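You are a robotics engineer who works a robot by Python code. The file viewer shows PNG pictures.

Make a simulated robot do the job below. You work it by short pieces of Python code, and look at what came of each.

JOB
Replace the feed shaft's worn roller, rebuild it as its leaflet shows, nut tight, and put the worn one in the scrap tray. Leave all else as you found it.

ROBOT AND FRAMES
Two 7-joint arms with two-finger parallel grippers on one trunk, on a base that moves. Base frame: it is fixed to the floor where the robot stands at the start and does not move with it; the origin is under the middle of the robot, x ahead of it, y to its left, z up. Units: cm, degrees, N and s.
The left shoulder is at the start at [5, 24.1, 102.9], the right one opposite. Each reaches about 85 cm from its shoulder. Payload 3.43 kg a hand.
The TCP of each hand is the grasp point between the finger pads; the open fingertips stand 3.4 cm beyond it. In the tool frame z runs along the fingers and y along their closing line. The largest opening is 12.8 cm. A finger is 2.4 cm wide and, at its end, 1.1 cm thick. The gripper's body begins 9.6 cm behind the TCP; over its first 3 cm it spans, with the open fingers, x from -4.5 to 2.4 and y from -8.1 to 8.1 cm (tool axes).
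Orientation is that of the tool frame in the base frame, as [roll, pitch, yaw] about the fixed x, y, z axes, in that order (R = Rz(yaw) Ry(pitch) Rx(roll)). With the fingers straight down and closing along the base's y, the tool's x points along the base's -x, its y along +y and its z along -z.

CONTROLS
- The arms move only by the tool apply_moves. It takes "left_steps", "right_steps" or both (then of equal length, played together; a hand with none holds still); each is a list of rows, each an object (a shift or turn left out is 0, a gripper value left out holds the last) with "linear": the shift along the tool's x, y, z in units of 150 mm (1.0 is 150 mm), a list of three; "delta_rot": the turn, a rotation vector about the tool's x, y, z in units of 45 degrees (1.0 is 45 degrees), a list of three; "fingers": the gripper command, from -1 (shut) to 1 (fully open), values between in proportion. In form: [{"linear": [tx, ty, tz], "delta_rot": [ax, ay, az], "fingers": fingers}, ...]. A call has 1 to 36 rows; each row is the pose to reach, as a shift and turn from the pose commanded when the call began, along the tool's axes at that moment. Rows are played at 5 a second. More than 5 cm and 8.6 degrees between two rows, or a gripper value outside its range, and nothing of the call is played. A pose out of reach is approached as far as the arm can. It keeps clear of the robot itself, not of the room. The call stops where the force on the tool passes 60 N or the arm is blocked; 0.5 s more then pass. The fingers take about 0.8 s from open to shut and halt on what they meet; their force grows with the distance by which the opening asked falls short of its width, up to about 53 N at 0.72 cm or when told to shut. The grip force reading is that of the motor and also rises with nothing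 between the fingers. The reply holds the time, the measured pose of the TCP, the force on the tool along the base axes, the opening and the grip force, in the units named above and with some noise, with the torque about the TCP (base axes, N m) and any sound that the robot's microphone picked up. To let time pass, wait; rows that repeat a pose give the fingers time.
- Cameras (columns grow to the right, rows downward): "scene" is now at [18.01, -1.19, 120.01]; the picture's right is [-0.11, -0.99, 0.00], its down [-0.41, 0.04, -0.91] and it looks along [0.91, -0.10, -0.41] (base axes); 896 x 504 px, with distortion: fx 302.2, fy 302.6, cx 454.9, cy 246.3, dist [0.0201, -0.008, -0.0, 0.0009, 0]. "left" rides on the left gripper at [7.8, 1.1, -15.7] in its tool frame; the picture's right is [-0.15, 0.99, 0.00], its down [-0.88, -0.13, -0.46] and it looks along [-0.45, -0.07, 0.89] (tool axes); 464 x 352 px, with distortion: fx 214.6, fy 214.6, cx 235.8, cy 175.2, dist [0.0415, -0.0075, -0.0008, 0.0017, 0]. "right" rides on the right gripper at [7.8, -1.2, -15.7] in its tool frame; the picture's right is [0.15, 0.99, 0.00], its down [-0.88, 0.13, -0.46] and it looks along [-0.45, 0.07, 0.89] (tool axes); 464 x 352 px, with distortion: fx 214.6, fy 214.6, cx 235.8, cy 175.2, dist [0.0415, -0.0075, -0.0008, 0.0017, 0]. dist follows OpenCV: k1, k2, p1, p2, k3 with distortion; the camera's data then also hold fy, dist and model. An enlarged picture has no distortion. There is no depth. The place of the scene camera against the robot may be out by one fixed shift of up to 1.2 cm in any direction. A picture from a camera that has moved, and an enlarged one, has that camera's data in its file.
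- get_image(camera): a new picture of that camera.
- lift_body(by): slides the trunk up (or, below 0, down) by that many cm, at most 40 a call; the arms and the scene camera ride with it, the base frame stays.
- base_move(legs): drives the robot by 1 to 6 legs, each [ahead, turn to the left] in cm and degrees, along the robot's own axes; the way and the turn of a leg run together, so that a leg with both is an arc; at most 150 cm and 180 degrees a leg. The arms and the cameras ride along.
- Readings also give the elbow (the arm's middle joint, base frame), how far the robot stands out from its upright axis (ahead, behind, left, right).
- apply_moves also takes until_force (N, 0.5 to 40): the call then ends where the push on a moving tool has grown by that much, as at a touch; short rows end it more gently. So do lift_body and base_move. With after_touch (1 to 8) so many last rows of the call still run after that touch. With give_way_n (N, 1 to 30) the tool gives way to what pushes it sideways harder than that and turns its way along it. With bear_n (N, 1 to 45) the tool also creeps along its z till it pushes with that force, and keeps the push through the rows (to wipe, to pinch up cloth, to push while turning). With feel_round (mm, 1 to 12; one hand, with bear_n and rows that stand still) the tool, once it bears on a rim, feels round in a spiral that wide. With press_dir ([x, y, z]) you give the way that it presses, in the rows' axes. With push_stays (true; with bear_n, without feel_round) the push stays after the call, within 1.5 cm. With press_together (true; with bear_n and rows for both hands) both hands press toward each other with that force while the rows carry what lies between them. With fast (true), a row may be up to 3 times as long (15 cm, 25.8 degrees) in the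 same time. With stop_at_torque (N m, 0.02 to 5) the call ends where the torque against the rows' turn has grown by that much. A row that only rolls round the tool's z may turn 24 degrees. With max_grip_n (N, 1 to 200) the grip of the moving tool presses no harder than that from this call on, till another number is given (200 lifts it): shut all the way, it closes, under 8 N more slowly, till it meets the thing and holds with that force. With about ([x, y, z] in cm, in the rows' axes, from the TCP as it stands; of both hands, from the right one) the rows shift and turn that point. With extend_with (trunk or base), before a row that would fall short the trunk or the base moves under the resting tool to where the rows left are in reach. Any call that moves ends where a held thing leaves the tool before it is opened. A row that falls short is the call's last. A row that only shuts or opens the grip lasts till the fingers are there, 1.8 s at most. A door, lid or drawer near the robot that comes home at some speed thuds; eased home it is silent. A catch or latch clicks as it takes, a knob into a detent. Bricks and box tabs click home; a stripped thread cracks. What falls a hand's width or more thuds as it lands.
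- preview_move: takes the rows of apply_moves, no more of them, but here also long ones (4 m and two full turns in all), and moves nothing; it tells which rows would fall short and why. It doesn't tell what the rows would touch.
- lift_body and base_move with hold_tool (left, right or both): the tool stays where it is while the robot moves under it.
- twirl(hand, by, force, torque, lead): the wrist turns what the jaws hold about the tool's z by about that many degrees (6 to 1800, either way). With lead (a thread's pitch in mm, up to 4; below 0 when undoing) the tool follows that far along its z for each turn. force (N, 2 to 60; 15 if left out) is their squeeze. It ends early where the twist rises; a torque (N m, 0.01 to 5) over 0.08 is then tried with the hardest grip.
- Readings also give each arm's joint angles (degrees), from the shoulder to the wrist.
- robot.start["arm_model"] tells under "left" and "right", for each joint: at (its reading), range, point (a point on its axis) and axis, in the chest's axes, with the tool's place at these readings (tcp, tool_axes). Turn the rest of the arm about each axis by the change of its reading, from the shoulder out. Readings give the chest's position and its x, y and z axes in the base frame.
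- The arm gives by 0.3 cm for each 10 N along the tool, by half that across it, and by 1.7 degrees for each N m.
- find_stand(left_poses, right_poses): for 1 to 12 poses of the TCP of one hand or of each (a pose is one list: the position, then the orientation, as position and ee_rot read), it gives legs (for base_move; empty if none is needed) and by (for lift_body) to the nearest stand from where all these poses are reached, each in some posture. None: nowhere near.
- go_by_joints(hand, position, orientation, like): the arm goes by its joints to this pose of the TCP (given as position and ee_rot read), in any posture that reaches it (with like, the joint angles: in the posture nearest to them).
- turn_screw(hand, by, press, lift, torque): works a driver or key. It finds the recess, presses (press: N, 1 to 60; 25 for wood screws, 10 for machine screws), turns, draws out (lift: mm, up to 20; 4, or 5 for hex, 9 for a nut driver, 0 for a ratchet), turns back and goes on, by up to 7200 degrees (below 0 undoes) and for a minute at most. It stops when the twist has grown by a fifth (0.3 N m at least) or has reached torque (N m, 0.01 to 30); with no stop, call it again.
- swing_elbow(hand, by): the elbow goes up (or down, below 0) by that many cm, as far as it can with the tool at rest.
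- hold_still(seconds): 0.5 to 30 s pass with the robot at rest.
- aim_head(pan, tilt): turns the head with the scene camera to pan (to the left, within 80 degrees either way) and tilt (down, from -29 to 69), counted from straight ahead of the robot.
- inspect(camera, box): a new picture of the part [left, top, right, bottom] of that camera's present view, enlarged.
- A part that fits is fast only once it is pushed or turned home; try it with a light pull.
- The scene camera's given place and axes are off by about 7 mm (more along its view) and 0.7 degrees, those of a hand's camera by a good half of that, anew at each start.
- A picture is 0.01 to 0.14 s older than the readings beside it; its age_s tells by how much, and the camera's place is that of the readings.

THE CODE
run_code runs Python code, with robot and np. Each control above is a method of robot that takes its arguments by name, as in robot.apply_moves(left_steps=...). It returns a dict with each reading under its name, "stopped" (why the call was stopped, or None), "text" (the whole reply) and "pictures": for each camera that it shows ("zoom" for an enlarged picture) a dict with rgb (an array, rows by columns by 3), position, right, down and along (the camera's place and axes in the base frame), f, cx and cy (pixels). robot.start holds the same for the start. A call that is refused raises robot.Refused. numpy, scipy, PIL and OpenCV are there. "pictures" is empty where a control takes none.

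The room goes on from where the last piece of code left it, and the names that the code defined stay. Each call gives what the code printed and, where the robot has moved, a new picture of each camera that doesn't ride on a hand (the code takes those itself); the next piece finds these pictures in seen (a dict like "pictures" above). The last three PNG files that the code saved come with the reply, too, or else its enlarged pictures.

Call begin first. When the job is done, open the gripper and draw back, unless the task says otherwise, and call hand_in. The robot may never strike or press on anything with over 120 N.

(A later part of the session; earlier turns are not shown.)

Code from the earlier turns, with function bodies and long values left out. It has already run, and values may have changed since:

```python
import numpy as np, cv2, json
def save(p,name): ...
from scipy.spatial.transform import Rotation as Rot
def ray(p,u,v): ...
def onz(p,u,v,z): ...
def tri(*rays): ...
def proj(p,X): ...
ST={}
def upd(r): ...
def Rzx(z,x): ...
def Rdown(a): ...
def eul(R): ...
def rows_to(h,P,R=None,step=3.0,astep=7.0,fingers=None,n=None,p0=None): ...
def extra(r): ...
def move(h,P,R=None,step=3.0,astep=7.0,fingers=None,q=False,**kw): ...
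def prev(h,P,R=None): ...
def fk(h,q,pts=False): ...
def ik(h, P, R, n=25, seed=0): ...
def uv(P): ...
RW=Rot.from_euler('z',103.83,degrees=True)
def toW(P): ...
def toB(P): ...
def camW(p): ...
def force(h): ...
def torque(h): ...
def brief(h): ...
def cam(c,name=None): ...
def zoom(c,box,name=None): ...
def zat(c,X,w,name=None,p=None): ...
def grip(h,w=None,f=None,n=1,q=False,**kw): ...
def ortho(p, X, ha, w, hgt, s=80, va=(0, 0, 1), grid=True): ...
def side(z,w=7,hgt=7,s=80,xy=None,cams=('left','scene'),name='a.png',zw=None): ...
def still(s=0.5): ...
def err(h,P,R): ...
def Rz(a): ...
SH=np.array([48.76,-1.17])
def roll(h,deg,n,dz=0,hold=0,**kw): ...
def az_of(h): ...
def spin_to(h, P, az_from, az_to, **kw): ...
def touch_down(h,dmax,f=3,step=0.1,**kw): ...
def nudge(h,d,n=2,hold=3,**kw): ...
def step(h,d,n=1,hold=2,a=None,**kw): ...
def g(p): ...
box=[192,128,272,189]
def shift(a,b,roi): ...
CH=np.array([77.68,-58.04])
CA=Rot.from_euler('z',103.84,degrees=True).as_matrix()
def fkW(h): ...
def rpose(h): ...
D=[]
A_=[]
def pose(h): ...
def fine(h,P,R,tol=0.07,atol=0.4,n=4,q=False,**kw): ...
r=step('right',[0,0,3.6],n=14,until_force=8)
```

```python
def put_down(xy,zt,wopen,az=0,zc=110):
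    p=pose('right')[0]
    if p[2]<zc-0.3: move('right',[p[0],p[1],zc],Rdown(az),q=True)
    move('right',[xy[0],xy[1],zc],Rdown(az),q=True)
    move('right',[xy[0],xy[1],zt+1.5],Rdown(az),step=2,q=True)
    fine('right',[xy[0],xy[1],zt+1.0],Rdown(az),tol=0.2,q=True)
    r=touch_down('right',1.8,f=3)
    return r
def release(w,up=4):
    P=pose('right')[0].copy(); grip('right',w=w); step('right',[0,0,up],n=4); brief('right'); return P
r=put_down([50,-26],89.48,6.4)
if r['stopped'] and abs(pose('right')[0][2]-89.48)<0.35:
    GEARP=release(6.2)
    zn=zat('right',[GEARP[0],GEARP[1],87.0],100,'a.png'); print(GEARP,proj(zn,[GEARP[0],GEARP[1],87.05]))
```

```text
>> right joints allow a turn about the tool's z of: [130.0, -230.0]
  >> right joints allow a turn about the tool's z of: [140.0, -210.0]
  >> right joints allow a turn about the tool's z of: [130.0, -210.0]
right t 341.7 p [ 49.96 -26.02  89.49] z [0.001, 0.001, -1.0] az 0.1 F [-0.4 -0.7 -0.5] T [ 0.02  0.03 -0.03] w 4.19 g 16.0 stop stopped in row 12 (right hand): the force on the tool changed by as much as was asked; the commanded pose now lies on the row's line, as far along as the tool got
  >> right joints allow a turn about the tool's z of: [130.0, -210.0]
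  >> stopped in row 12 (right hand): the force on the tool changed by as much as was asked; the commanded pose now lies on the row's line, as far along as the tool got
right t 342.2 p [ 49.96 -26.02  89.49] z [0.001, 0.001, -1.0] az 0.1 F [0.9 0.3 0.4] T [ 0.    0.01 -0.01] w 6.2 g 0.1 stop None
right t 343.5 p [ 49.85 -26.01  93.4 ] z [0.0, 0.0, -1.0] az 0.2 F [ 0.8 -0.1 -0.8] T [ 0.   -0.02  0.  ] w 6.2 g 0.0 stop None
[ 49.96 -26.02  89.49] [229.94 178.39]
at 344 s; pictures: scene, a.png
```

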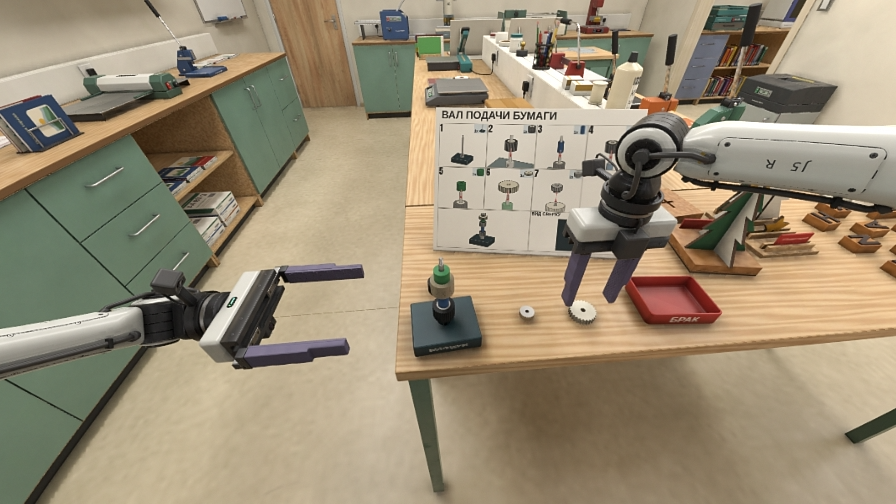

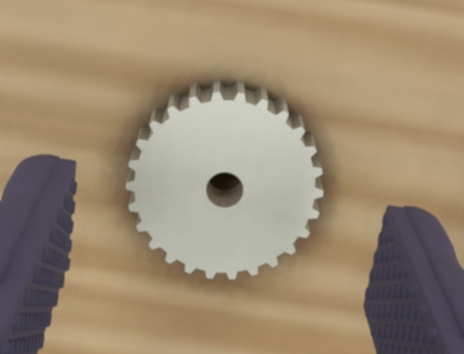

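```python
def extra(r):
    keys=('clock','left_','right_','trunk','robot x','stands out','chest','head pan','right joints allow','left joints allow','stopped')
    for l in r['text'].split('\n'):
        if not l.startswith(keys) and l.strip(): print('  >>',l)
def over_shaft(zg,w,az=0):
    p=pose('right')[0]
    move('right',[p[0],p[1],109],Rdown(az),fingers=w/6.4-1,q=True)
    move('right',[SH[0],SH[1],109],Rdown(az),q=True)
    fine('right',[SH[0],SH[1],108],Rdown(az),tol=0.15,q=True)
    r=move('right',[SH[0],SH[1],zg],Rdown(az),step=0.8,until_force=6,q=True)
    if not r['stopped']: fine('right',[SH[0],SH[1],zg],Rdown(az))
    return r
r=over_shaft(102.3,4.4)
if not r['stopped']:
    grip('right',f=-1,max_grip_n=12,q=True); still(1.0); still(1.0); brief('right')
GREEN_G=pose('right')
ps=side(101,9,7,s=60,name='a.png')
GRZ=zoom('right',box,'b.png')
```

```text
right t 352.4 p [ 48.77  -1.12 102.35] z [-0.001, 0.004, -1.0] az 0.1 F [0.7 0.3 0.5] T [-0.01 -0.02  0.02] w 4.41 g 0.0 stop None
right t 356.4 p [ 48.75  -1.16 102.31] z [-0.004, -0.004, -1.0] az 0.1 F [-0.9  0.3 -0.1] T [0.04 0.03 0.  ] w 2.33 g 13.5 stop None
at 356 s; pictures: scene, a.png, b.png
```

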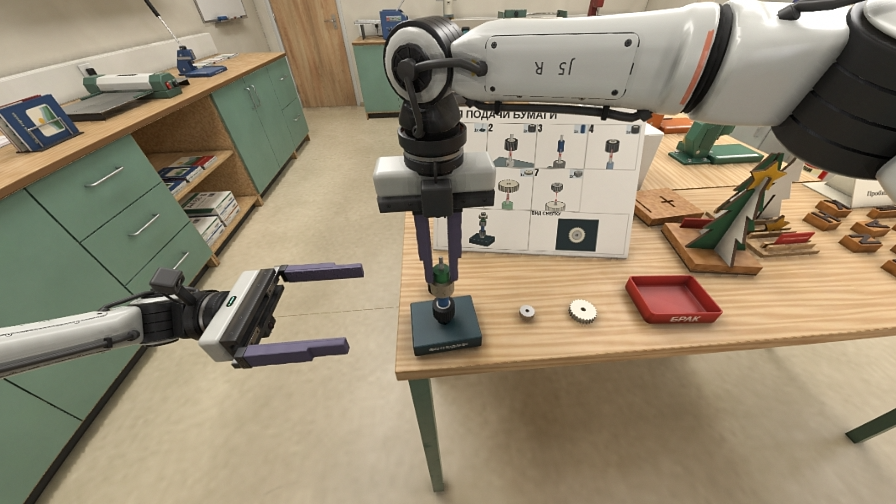

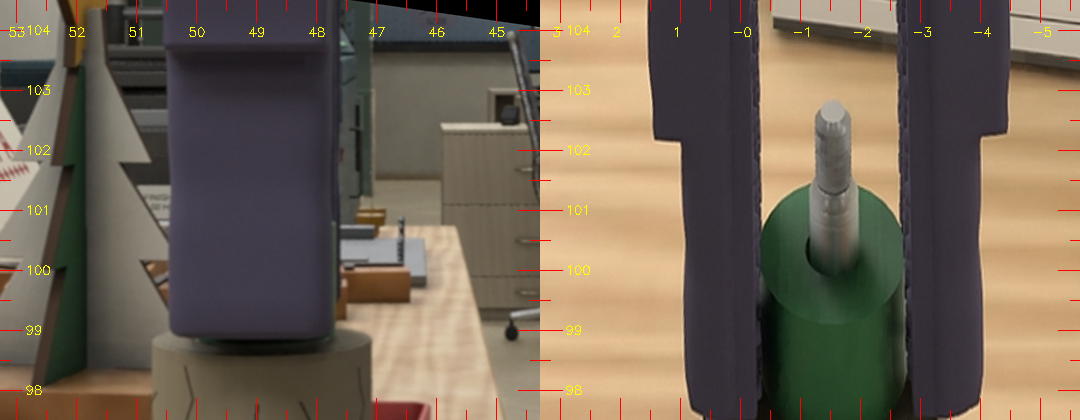

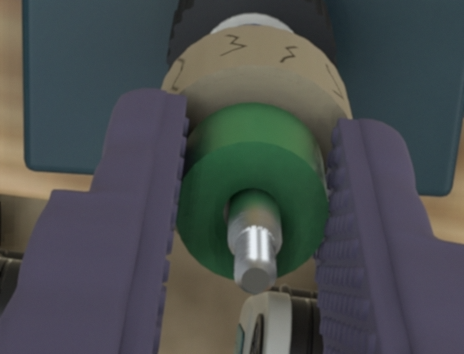

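```python
grip('right',f=-1,max_grip_n=20,q=True)
r=step('right',[0,0,5.6],n=22,until_force=8); brief('right'); extra(r)
ps=side(102.5,9,9,s=55,name='a.png')
GRZ2=zoom('right',box,'b.png')
if not r['stopped']:
    r=put_down([57,-20.5],89.65,4.4)
    if r['stopped'] and abs(pose('right')[0][2]-89.65)<0.35:
        GREENP=release(4.2)
        zn=zat('right',[GREENP[0],GREENP[1],87.8],100,'c.png'); print(GREENP,proj(zn,[GREENP[0],GREENP[1],87.85]))
```

```text
right t 362.9 p [ 48.76  -1.25 108.01] z [-0.004, -0.002, -1.0] az -0.0 F [-0.4  0.2  0.3] T [-0.01 -0.02 -0.02] w 2.32 g 16.1 stop None
right t 373.1 p [ 56.84 -20.54  89.59] z [-0.003, -0.001, -1.0] az 0.1 F [-0.7  1.   0.4] T [-0.02  0.03  0.  ] w 2.32 g 16.2 stop stopped in row 14 (right hand): the force on the tool changed by as much as was asked; the commanded pose now lies on the row's line, as far along as the tool got
right t 373.9 p [ 56.84 -20.54  89.59] z [-0.003, -0.001, -1.0] az 0.1 F [-0.  -0.1 -0.5] T [-0.01 -0.02  0.  ] w 4.2 g 0.2 stop None
right t 375.1 p [ 56.93 -20.55  93.68] z [-0.003, 0.001, -1.0] az 0.0 F [ 0.5 -0.5 -0.2] T [ 0.03  0.02 -0.01] w 4.2 g 0.0 stop None
[ 56.84 -20.54  89.59] [229.81 176.05]
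at 375 s; pictures: scene, a.png, b.png, c.png
```

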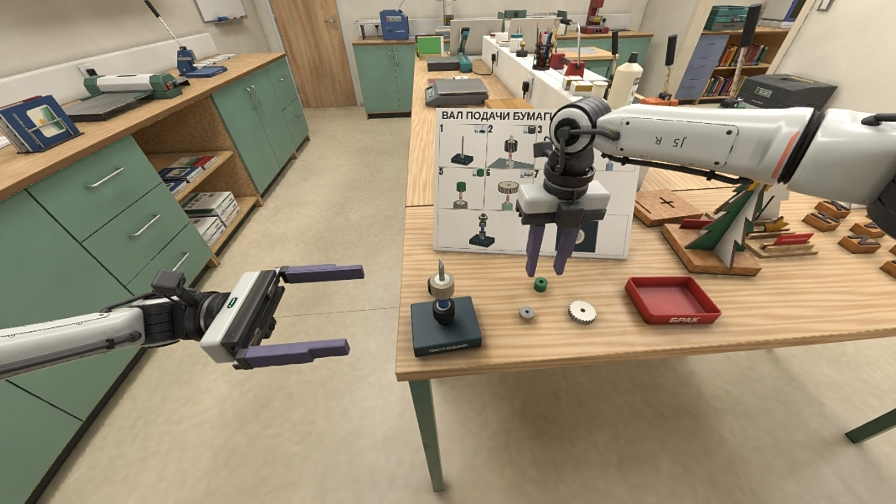

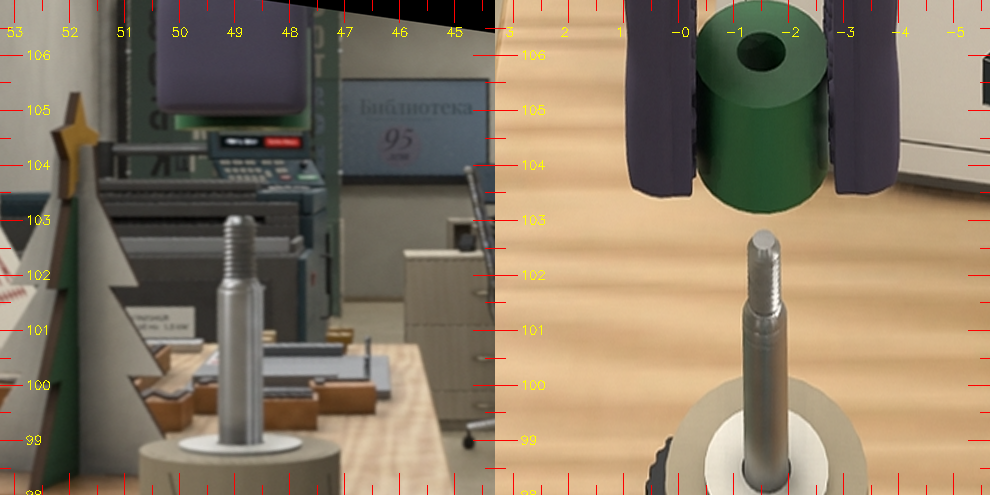

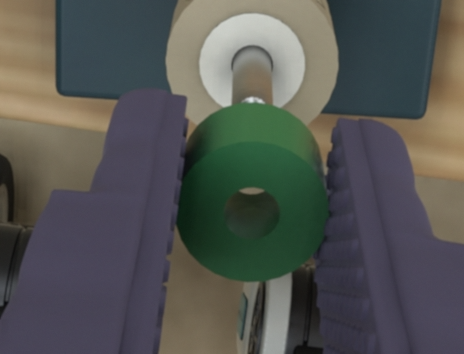

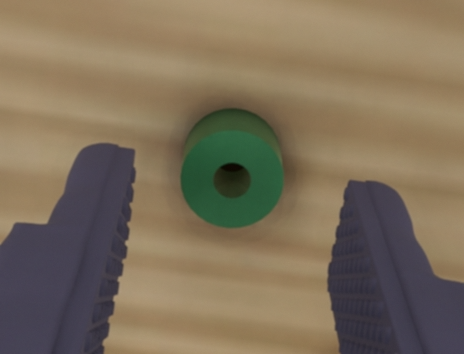

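```python
r=over_shaft(99.9,5.4)
if not r['stopped']:
    grip('right',f=-1,max_grip_n=12,q=True); still(1.0); still(1.0); brief('right')
    ROL_G=pose('right')
    RZ=zoom('right',box,'b.png')
    grip('right',f=-1,max_grip_n=20,q=True)
    r=step('right',[0,0,8.0],n=32,until_force=8); brief('right'); extra(r)
ps=side(100.5,9,12,s=50,name='a.png')
RZ2=zoom('right',box,'c.png')
```

```text
right t 385.8 p [48.76 -1.18 99.93] z [0.003, 0.002, -1.0] az 0.1 F [-0.2 -0.3 -0.2] T [-0.04 -0.01  0.02] w 5.43 g 0.0 stop None
right t 389.6 p [48.76 -1.18 99.93] z [0.003, 0.002, -1.0] az 0.0 F [-0.6 -0.5 -0.3] T [ 0.01 -0.03 -0.02] w 3.49 g 11.1 stop None
right t 398.1 p [ 48.88  -1.19 107.85] z [-0.0, 0.004, -1.0] az 0.0 F [0.4 0.  0.2] T [-0.01 -0.02  0.  ] w 3.48 g 15.9 stop None
at 398 s; pictures: scene, b.png, a.png, c.png
```

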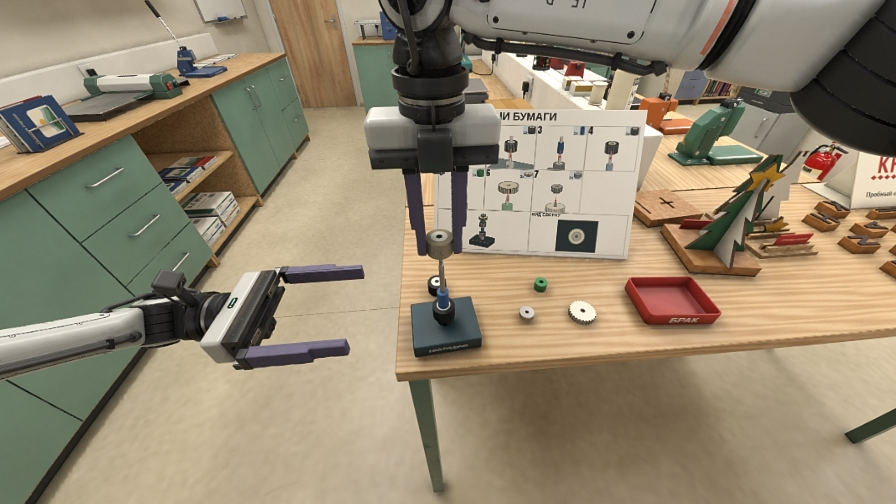

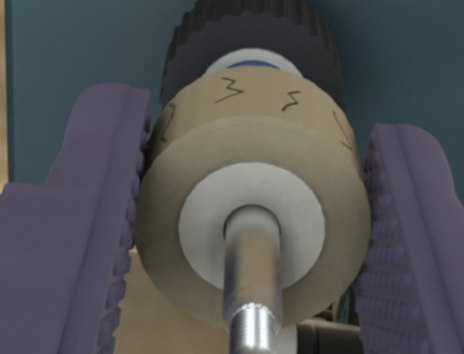

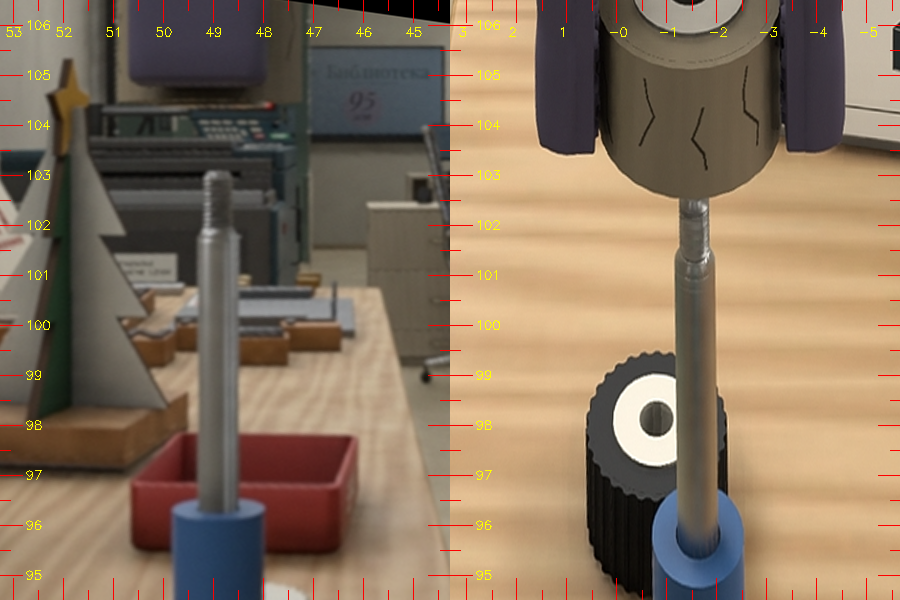

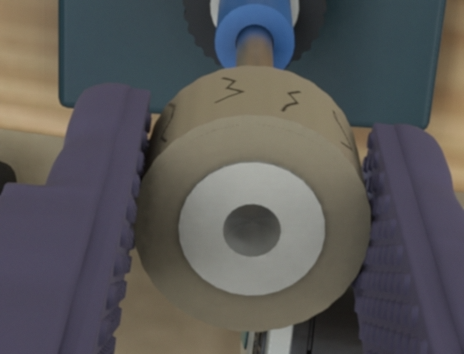

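```python
sc=cam('scene')
move('right',[SH[0],SH[1],111],Rdown(0),q=True)
move('right',[49,-42,111],Rdown(0))
pr=cam('right','a.png')
for n,(u,v) in dict(b1=(663,226),b2=(697,271),b3=(760,274)).items(): print(n,onz(sc,u,v,85.85))
print('tray',[onz(sc,u,v,88.3) for u,v in ((628,278),(690,278),(721,312),(649,315))])
```

```text
right t 402.3 p [ 48.92 -42.27 110.95] z [-0.003, 0.006, -1.0] az 0.1 F [ 0.7 -0.2 -0.7] T [0.01 0.03 0.  ] w 3.48 g 16.1 stop None
b1 [ 74.59 -58.66  85.85]
b2 [ 58.67 -56.    85.85]
b3 [ 56.72 -68.39  85.85]
tray [array([ 55.73, -38.36,  88.3 ]), array([ 54.72, -50.36,  88.3 ]), array([ 46.5 , -50.16,  88.3 ]), array([ 46.91, -37.33,  88.3 ])]
at 402 s; pictures: scene, a.png
```

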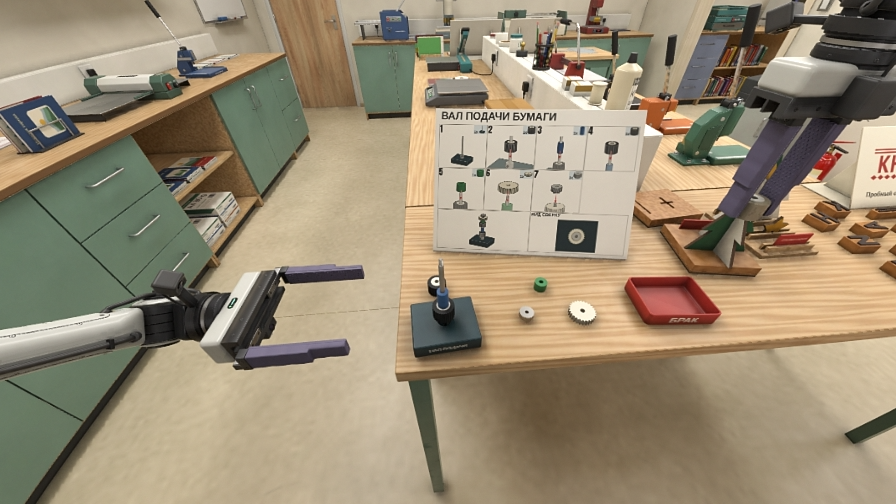

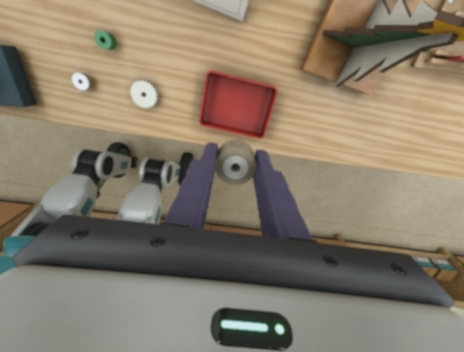

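```python
cs=[onz(pr,u,v,88.3) for u,v in ((208,70),(277,88),(263,138),(199,123))]; print(cs); TR=np.mean(cs,0); print(TR)
move('right',[TR[0],TR[1],100],Rdown(0),step=2)
move('right',[TR[0],TR[1],92],Rdown(0),step=1,until_force=5)
zat('scene',[TR[0],TR[1],89],150,'a.png')
r=touch_down('right',2.8,f=3)
if r['stopped'] and pose('right')[0][2]<90.7:
    WP=release(5.0,up=7)
zat('scene',[TR[0],TR[1],89],150,'b.png');
```

```text
[array([ 55.17, -36.81,  88.3 ]), array([ 54.22, -48.28,  88.3 ]), array([ 45.6 , -47.79,  88.3 ]), array([ 46.58, -35.97,  88.3 ])]
[ 50.39 -42.21  88.3 ]
right t 404.0 p [ 50.33 -42.12  99.81] z [0.001, -0.006, -1.0] az -0.5 F [-0.1  0.   0.2] T [-0.02 -0.01  0.01] w 3.48 g 16.1 stop None
right t 407.5 p [ 50.43 -42.09  92.17] z [0.003, 0.004, -1.0] az -0.0 F [ 0.  -0.2 -0.5] T [0.   0.02 0.01] w 3.48 g 16.3 stop None
right t 412.6 p [ 50.44 -42.09  90.13] z [0.001, 0.002, -1.0] az -0.0 F [-0.2 -0.3  0.3] T [-0.01 -0.01  0.  ] w 3.48 g 16.2 stop stopped in row 23 (right hand): the force on the tool changed by as much as was asked; the commanded pose now lies on the row's line, as far along as the tool got
right t 413.4 p [ 50.44 -42.09  90.14] z [0.001, 0.002, -1.0] az -0.0 F [ 0.  -0.2 -1. ] T [-0.02 -0.03 -0.02] w 5.0 g 0.0 stop None
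right t 414.7 p [ 50.45 -41.99  97.21] z [0.002, 0.002, -1.0] az 0.1 F [-0.7 -0.9 -0.3] T [0.01 0.02 0.02] w 5.0 g 0.0 stop None
at 415 s; pictures: scene, a.png, b.png
```

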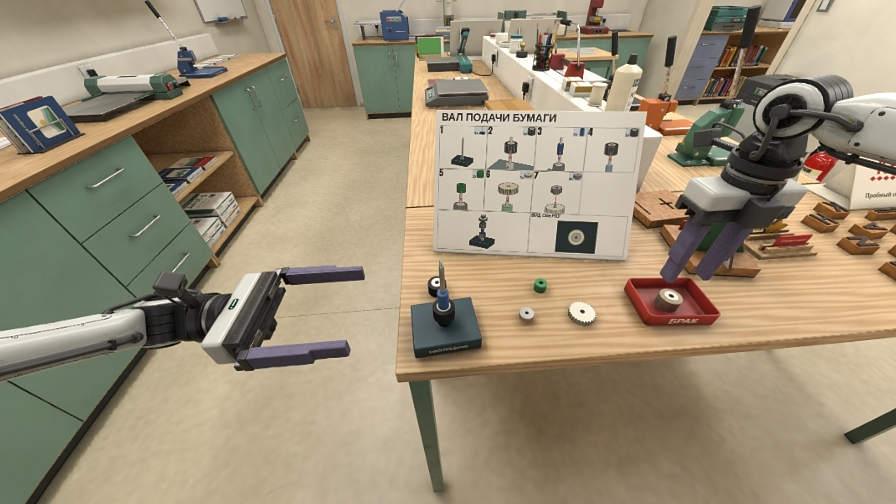

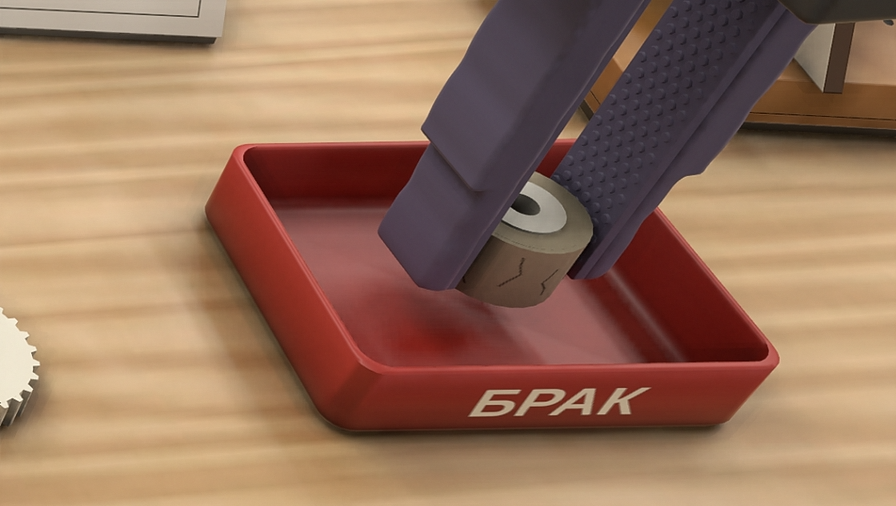

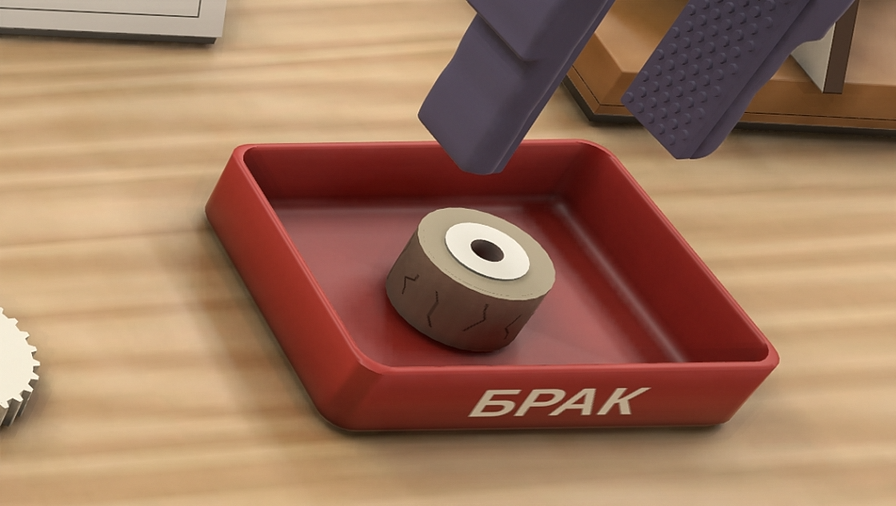

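```python
# hand camera in the tool frame, from a picture and the pose read with it
def camT(z):
    p,R=rpose('right'); q=dict(z); q['position']=np.array([7.8,-1.2,-15.7])
    for k in('right','down','along'): q[k]=R.inv().apply(z[k])
    return q
still(); ZT=camT(zoom('right',box)); print(ZT['right'],ZT['down'],ZT['along'],ZT['f'],ZT['cx'],ZT['cy'])
for d,(u,v) in ((1.43,(252,230)),(1.84,(252,213)),(2.43,(251,204))): print(d,onz(ZT,u,v,d))
move('right',[50,-42,110],Rdown(0),q=True,fingers=5.6/6.4-1)
NR=np.array([57.8,-0.3])
move('right',[NR[0],-14,110],Rdown(0),q=True)
move('right',[NR[0],NR[1],108],Rdown(0),q=True)
fine('right',[NR[0],NR[1],106],Rdown(0),tol=0.15)
print(ST['right_joint angles'],toW(ST['right_elbow']))
zr=zat('right',[NR[0],NR[1],88.35],90,'a.png')
cam('left','b.png');
```

```text
[ 0.15  0.99 -0.  ] [-0.88  0.13 -0.45] [-0.45  0.07  0.89] 1246.7 254.1 273.9
1.43 [-0.11 -0.03  1.43]
1.84 [-0.01 -0.04  1.84]
2.43 [-0.12 -0.04  2.43]
right t 423.4 p [ 57.8   -0.24 105.99] z [-0.004, -0.004, -1.0] az 0.0 F [0.4 0.8 0.5] T [-0.02 -0.05  0.  ] w 5.61 g 0.1 stop None
[104.4, -5.9, -95.3, 36.7, -76.1, 97.7, 42.7] [ 34.71 -18.79 125.35]
at 423 s; pictures: scene, a.png, b.png
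```

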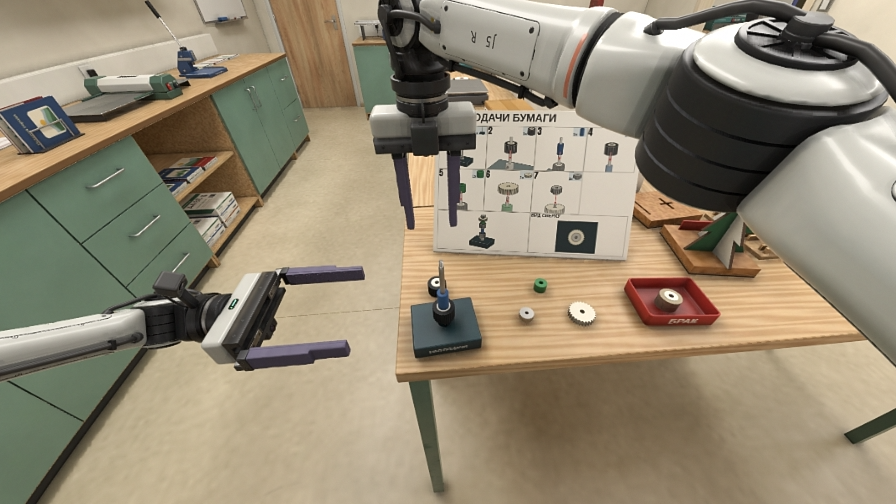

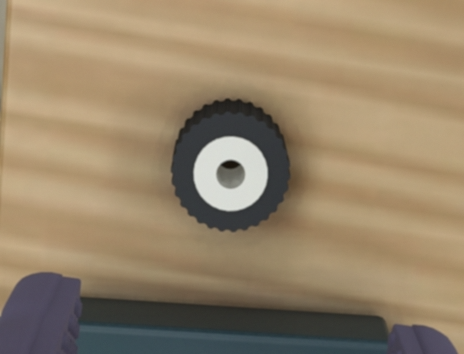

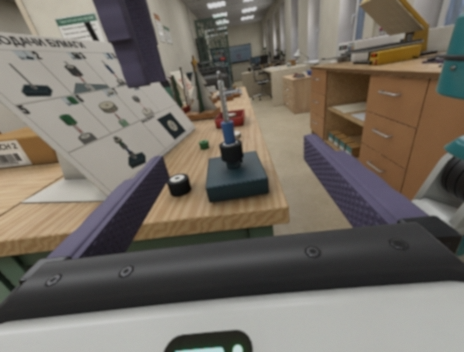

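```python
X=onz(zr,230.7,174,88.35); print(X)
NR=X[:2]+[0.08,0.04]
r=move('right',[NR[0],NR[1],93.0],Rdown(0),step=1,until_force=5)
fine('right',[NR[0],NR[1],93.0],Rdown(0))
zr=zoom('right',box,'a.png')
cam('left','b.png');
```

```text
[57.88 -0.3  88.35]
right t 429.0 p [58.02 -0.41 92.97] z [-0.004, -0.004, -1.0] az 0.1 F [-0.2 -0.1  0.1] T [0.01 0.01 0.  ] w 5.61 g 0.1 stop None
right t 430.0 p [57.94 -0.22 92.99] z [0.004, 0.004, -1.0] az 0.1 F [-0.2 -0.5 -0.3] T [ 0.05 -0.02 -0.02] w 5.61 g 0.1 stop None
at 430 s; pictures: scene, a.png, b.png
```

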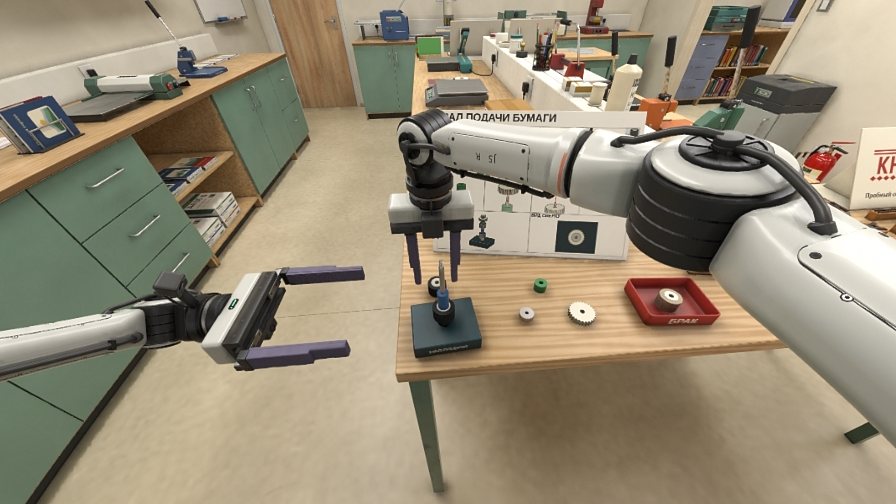

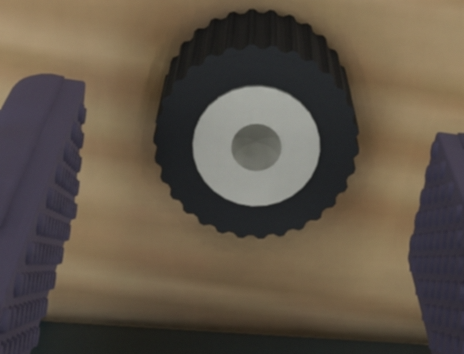

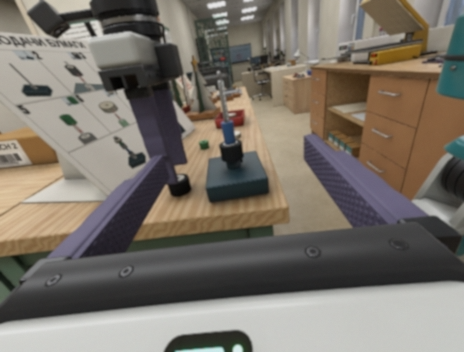

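```python
CAL=np.array([0.07,0.04,0])
def seenat(u,v,ztop):
    p,R=pose('right'); d=p[2]-ztop; t=onz(ZT,u,v,d)+CAL
    return t,p+R.apply(t)
t,X=seenat(256.3,146.5,88.35); print(t,X)
NR=X[:2]
r=move('right',[NR[0],NR[1],89.9],Rdown(0),step=0.6,until_force=5)
fine('right',[NR[0],NR[1],89.9],Rdown(0))
zr=zoom('right',box,'a.png')
grip('right',f=-1,max_grip_n=12,q=True); still(1.0); still(1.0); brief('right')
NEW_G=pose('right')
zr2=zoom('right',box,'b.png')
```

```text
[0.07 0.07 4.64] [58.03 -0.27 88.35]
right t 431.5 p [58.02 -0.27 90.04] z [0.003, 0.005, -1.0] az 0.0 F [-0.3  0.6  0.1] T [ 0.    0.02 -0.03] w 5.61 g 0.1 stop None
right t 432.2 p [58.08 -0.28 89.9 ] z [0.004, -0.005, -1.0] az 0.0 F [-0.  -0.1 -0.5] T [ 0.03  0.01 -0.02] w 5.61 g 0.0 stop None
right t 436.4 p [58.1  -0.23 89.88] z [0.001, -0.004, -1.0] az 0.0 F [-0.3 -0.9  0.6] T [ 0.01 -0.    0.04] w 3.38 g 14.2 stop None
at 436 s; pictures: scene, a.png, b.png
```

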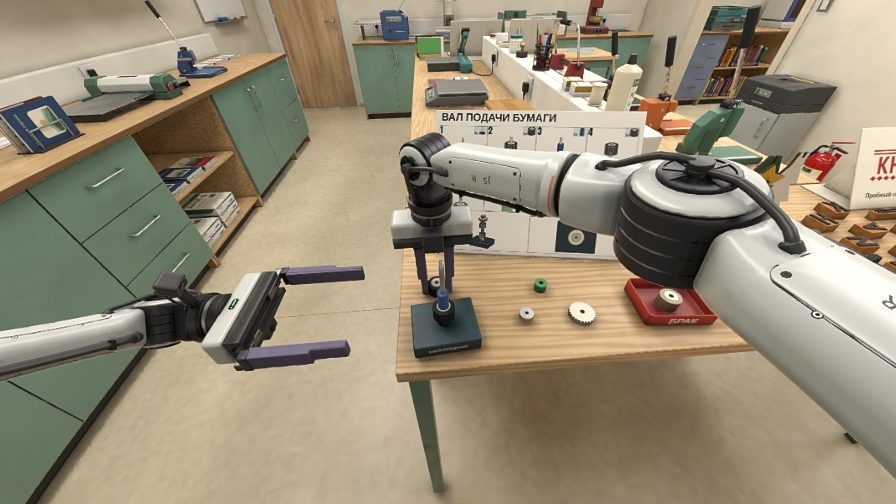

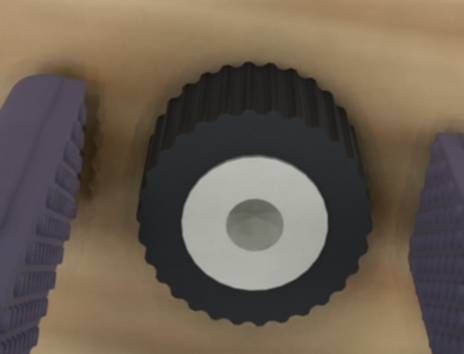

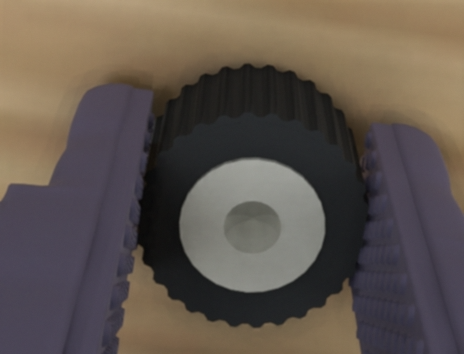

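```python
print(seenat(252,227,88.35))
grip('right',f=-1,max_grip_n=25,q=True)
step('right',[0,0,3],n=6)
move('right',[NR[0],NR[1],110],Rdown(0),step=2,q=True)
move('right',[SH[0],SH[1],110],Rdown(0),step=2,q=True)
fine('right',[SH[0],SH[1],109],Rdown(0),q=True)
move('right',[SH[0],SH[1],107.3],Rdown(0),step=0.5,until_force=4,q=True)
fine('right',[SH[0],SH[1],107.3],Rdown(0))
ps=side(103,7,7,s=80,name='a.png')
zr2=zoom('right',box,'b.png')
```

```text
(array([-0.03,  0.01,  1.53]), array([58.07, -0.25, 88.35]))
right t 446.3 p [ 48.71  -1.17 107.25] z [-0.005, -0.003, -1.0] az -0.0 F [-0.   0.7 -1. ] T [0.01 0.03 0.  ] w 3.38 g 25.5 stop None
at 446 s; pictures: scene, a.png, b.png
```

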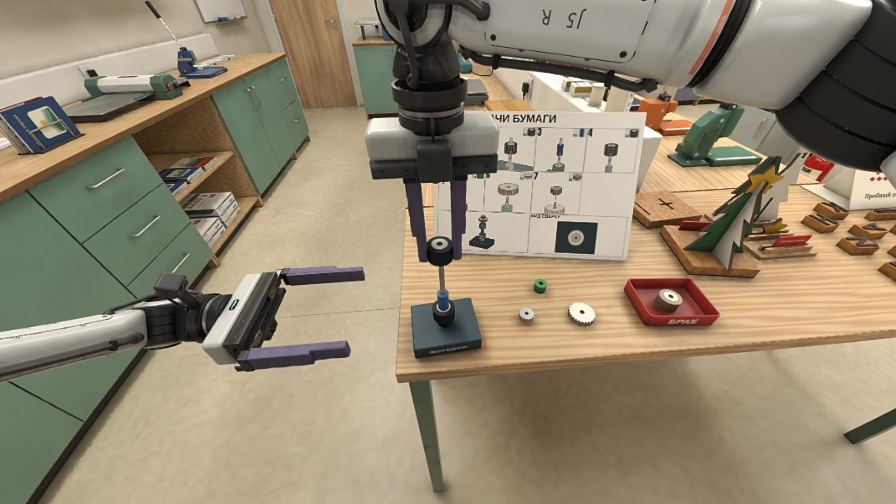

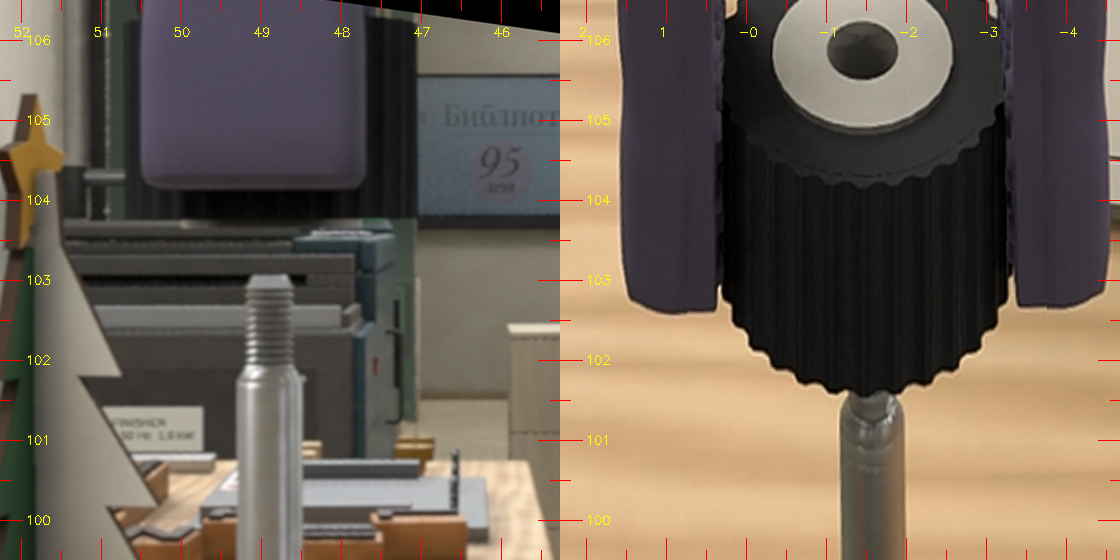

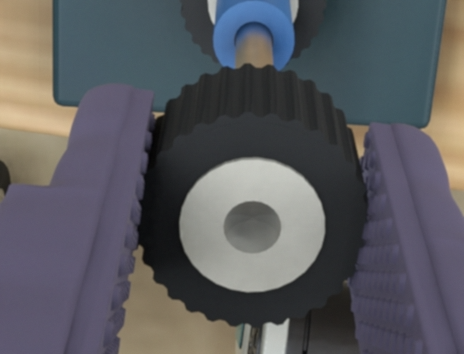

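```python
r=touch_down('right',3.0,f=5,step=0.1)
ps=side(102,7,7,s=80,name='a.png')
zr2=zoom('right',box,'b.png')
```

```text
right t 452.7 p [ 48.79  -1.21 104.25] z [-0.004, -0.002, -1.0] az -0.1 F [ 0.6 -0.5  0.8] T [-0.01  0.    0.02] w 3.38 g 25.7 stop None
at 453 s; pictures: scene, a.png, b.png
```

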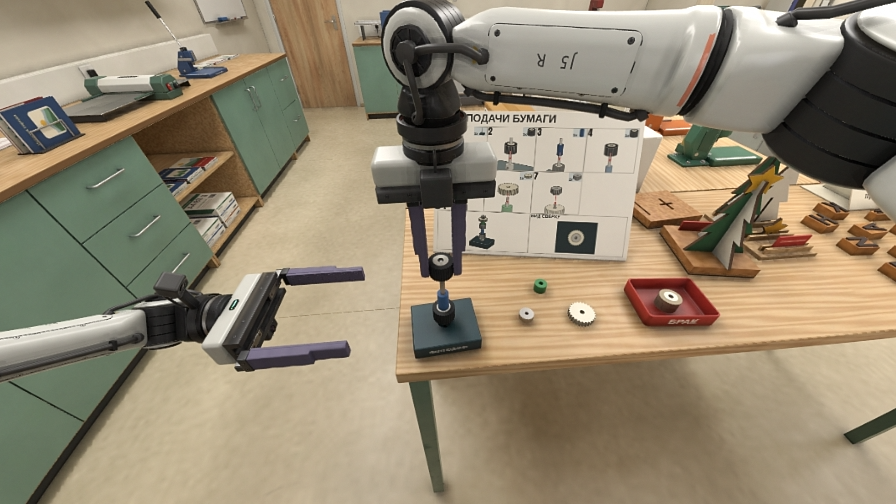

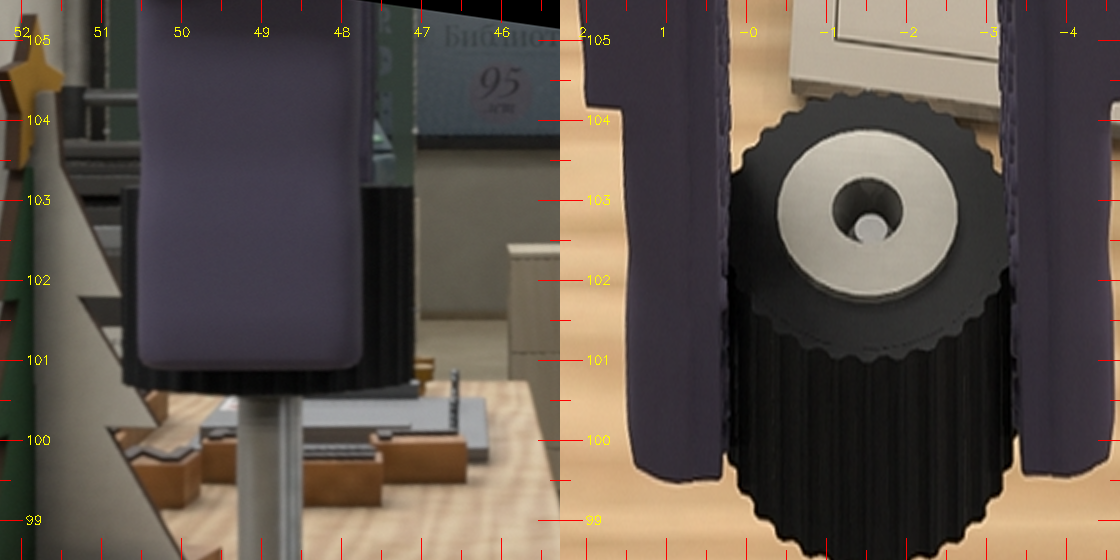

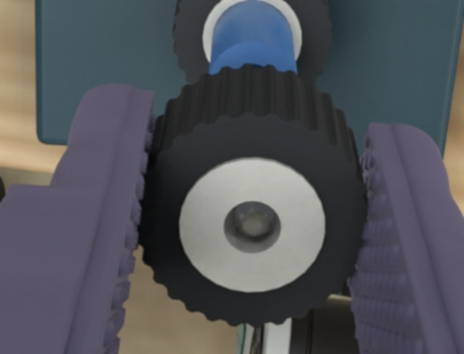

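```python
r=move('right',[SH[0],SH[1],100.8],None,step=0.2,until_force=6)
if not r['stopped']:
    r=touch_down('right',1.4,f=5,step=0.1)
if r['stopped'] and pose('right')[0][2]<100.25:
    grip('right',w=5.2); step('right',[0,0,9],n=9); brief('right')
ps=side(98.5,8,11,s=55,name='a.png')
```

```text
right t 456.8 p [ 48.81  -1.21 100.9 ] z [-0.003, -0.006, -1.0] az -0.1 F [-0.7 -2.8  2. ] T [-0.06  0.02 -0.01] w 3.38 g 25.8 stop None
right t 459.6 p [ 48.78  -1.21 100.03] z [-0.003, -0.003, -1.0] az -0.0 F [-0.6 -0.7  0.9] T [-0.04 -0.03  0.01] w 3.38 g 25.6 stop stopped in row 12 (right hand): the force on the tool changed by as much as was asked; the commanded pose now lies on the row's line, as far along as the tool got
right t 460.4 p [ 48.76  -1.09 100.03] z [-0.003, -0.003, -1.0] az 0.1 F [ 0.2 -0.7  0.3] T [-0.01 -0.02 -0.01] w 5.2 g 0.0 stop None
right t 462.7 p [ 48.71  -1.1  109.16] z [-0.002, -0.001, -1.0] az -0.0 F [0.6 0.2 0.1] T [ 0.01  0.03 -0.02] w 5.2 g 0.2 stop None
at 463 s; pictures: scene, a.png
```

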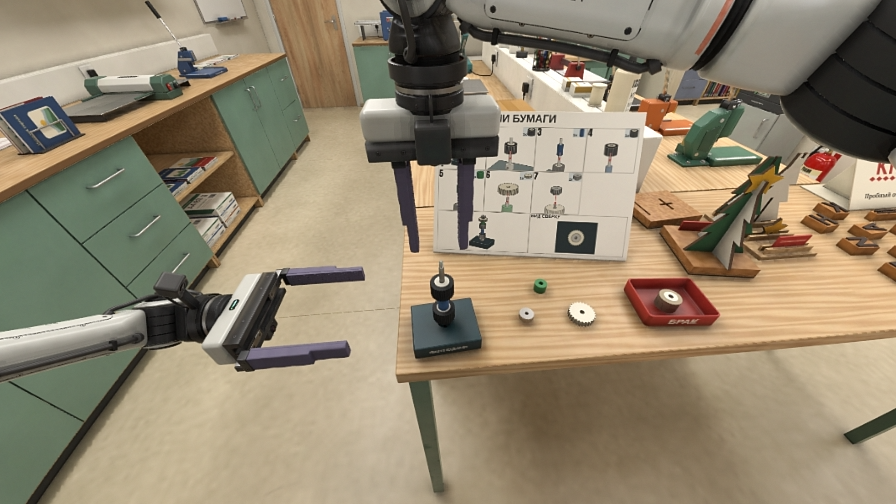

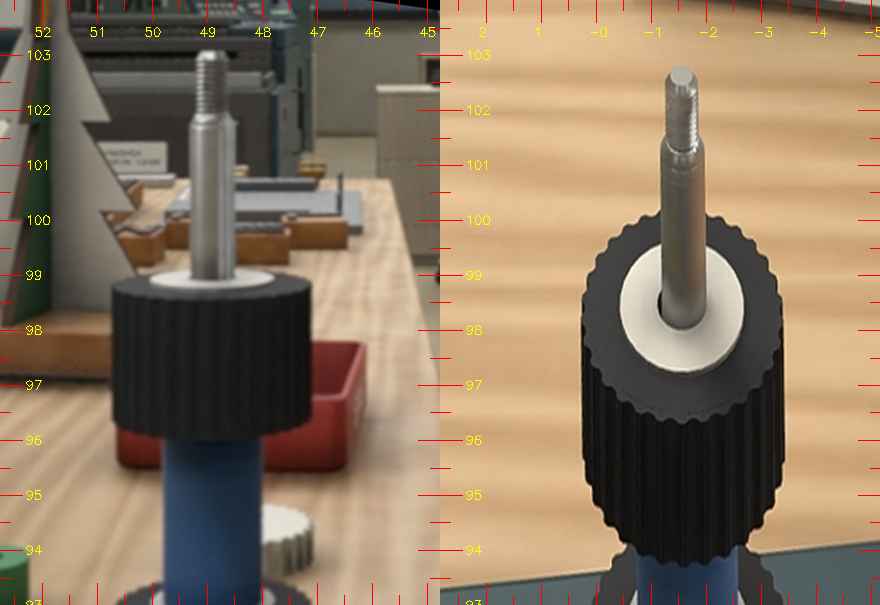

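```python
SH=np.array([48.77,-1.22])
def fetch(P,w):
    move('right',[P[0],P[1],109],Rdown(0),fingers=w/6.4-1,q=True)
    move('right',[P[0],P[1],P[2]+4],Rdown(0),step=2,q=True)
    fine('right',[P[0],P[1],P[2]+3],Rdown(0),tol=0.15,q=True)
    r=move('right',[P[0],P[1],P[2]+0.1],Rdown(0),step=0.6,until_force=5,q=True)
    fine('right',[P[0],P[1],P[2]+0.1],Rdown(0))
    return zoom('right',box,'a.png')
zr=fetch(GREENP,4.2)
```

```text
right t 470.0 p [ 56.82 -20.51  89.63] z [0.002, -0.001, -1.0] az 0.2 F [0.4 0.4 0.5] T [ 0.02  0.01 -0.01] w 4.18 g 0.0 stop None
at 470 s; pictures: scene, a.png
```

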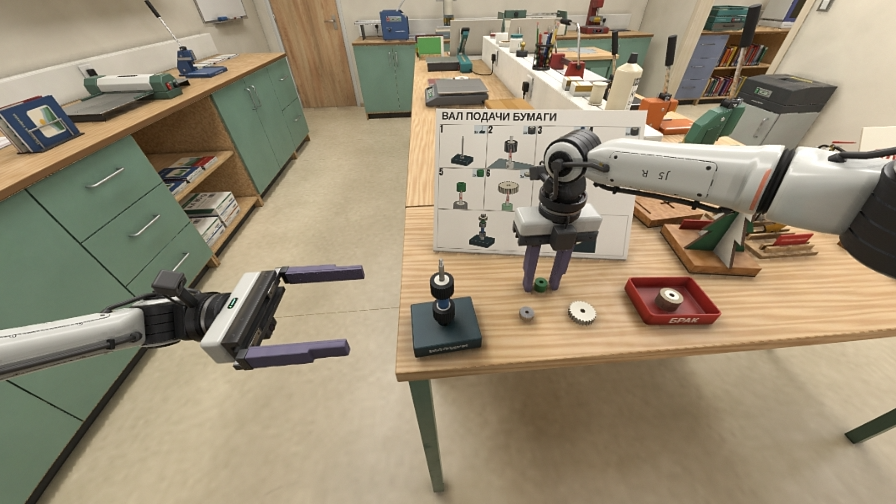

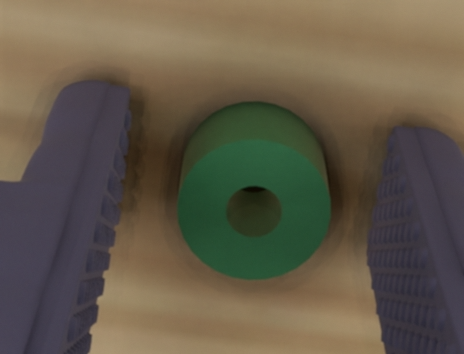

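```python
def take_and_hover(hang,gn=25,off=(0,0)):
    grip('right',f=-1,max_grip_n=12,q=True); still(1.0); still(0.6); brief('right')
    grip('right',f=-1,max_grip_n=gn,q=True)
    p=pose('right')[0]
    step('right',[0,0,3],n=6)
    move('right',[p[0],p[1],110],Rdown(0),step=2,q=True)
    T=SH+np.array(off)
    move('right',[T[0],T[1],110],Rdown(0),step=2,q=True)
    fine('right',[T[0],T[1],109],Rdown(0),q=True)
    z=102.77+hang+0.5
    move('right',[T[0],T[1],z],Rdown(0),step=0.5,until_force=4,q=True)
    fine('right',[T[0],T[1],z],Rdown(0))
    ps=side(103.5,7,7,s=80,name='a.png')
    return zoom('right',box,'b.png')
zr=take_and_hover(3.8)
```

```text
right t 473.4 p [ 56.82 -20.51  89.63] z [0.002, -0.001, -1.0] az 0.2 F [-0.2  0.7 -0.1] T [0.02 0.01 0.02] w 2.3 g 13.1 stop None
right t 484.2 p [ 48.78  -1.27 107.11] z [0.002, 0.0, -1.0] az 0.1 F [ 0.7 -0.3  0.4] T [-0.01  0.01 -0.02] w 2.3 g 25.9 stop None
at 484 s; pictures: scene, a.png, b.png
```

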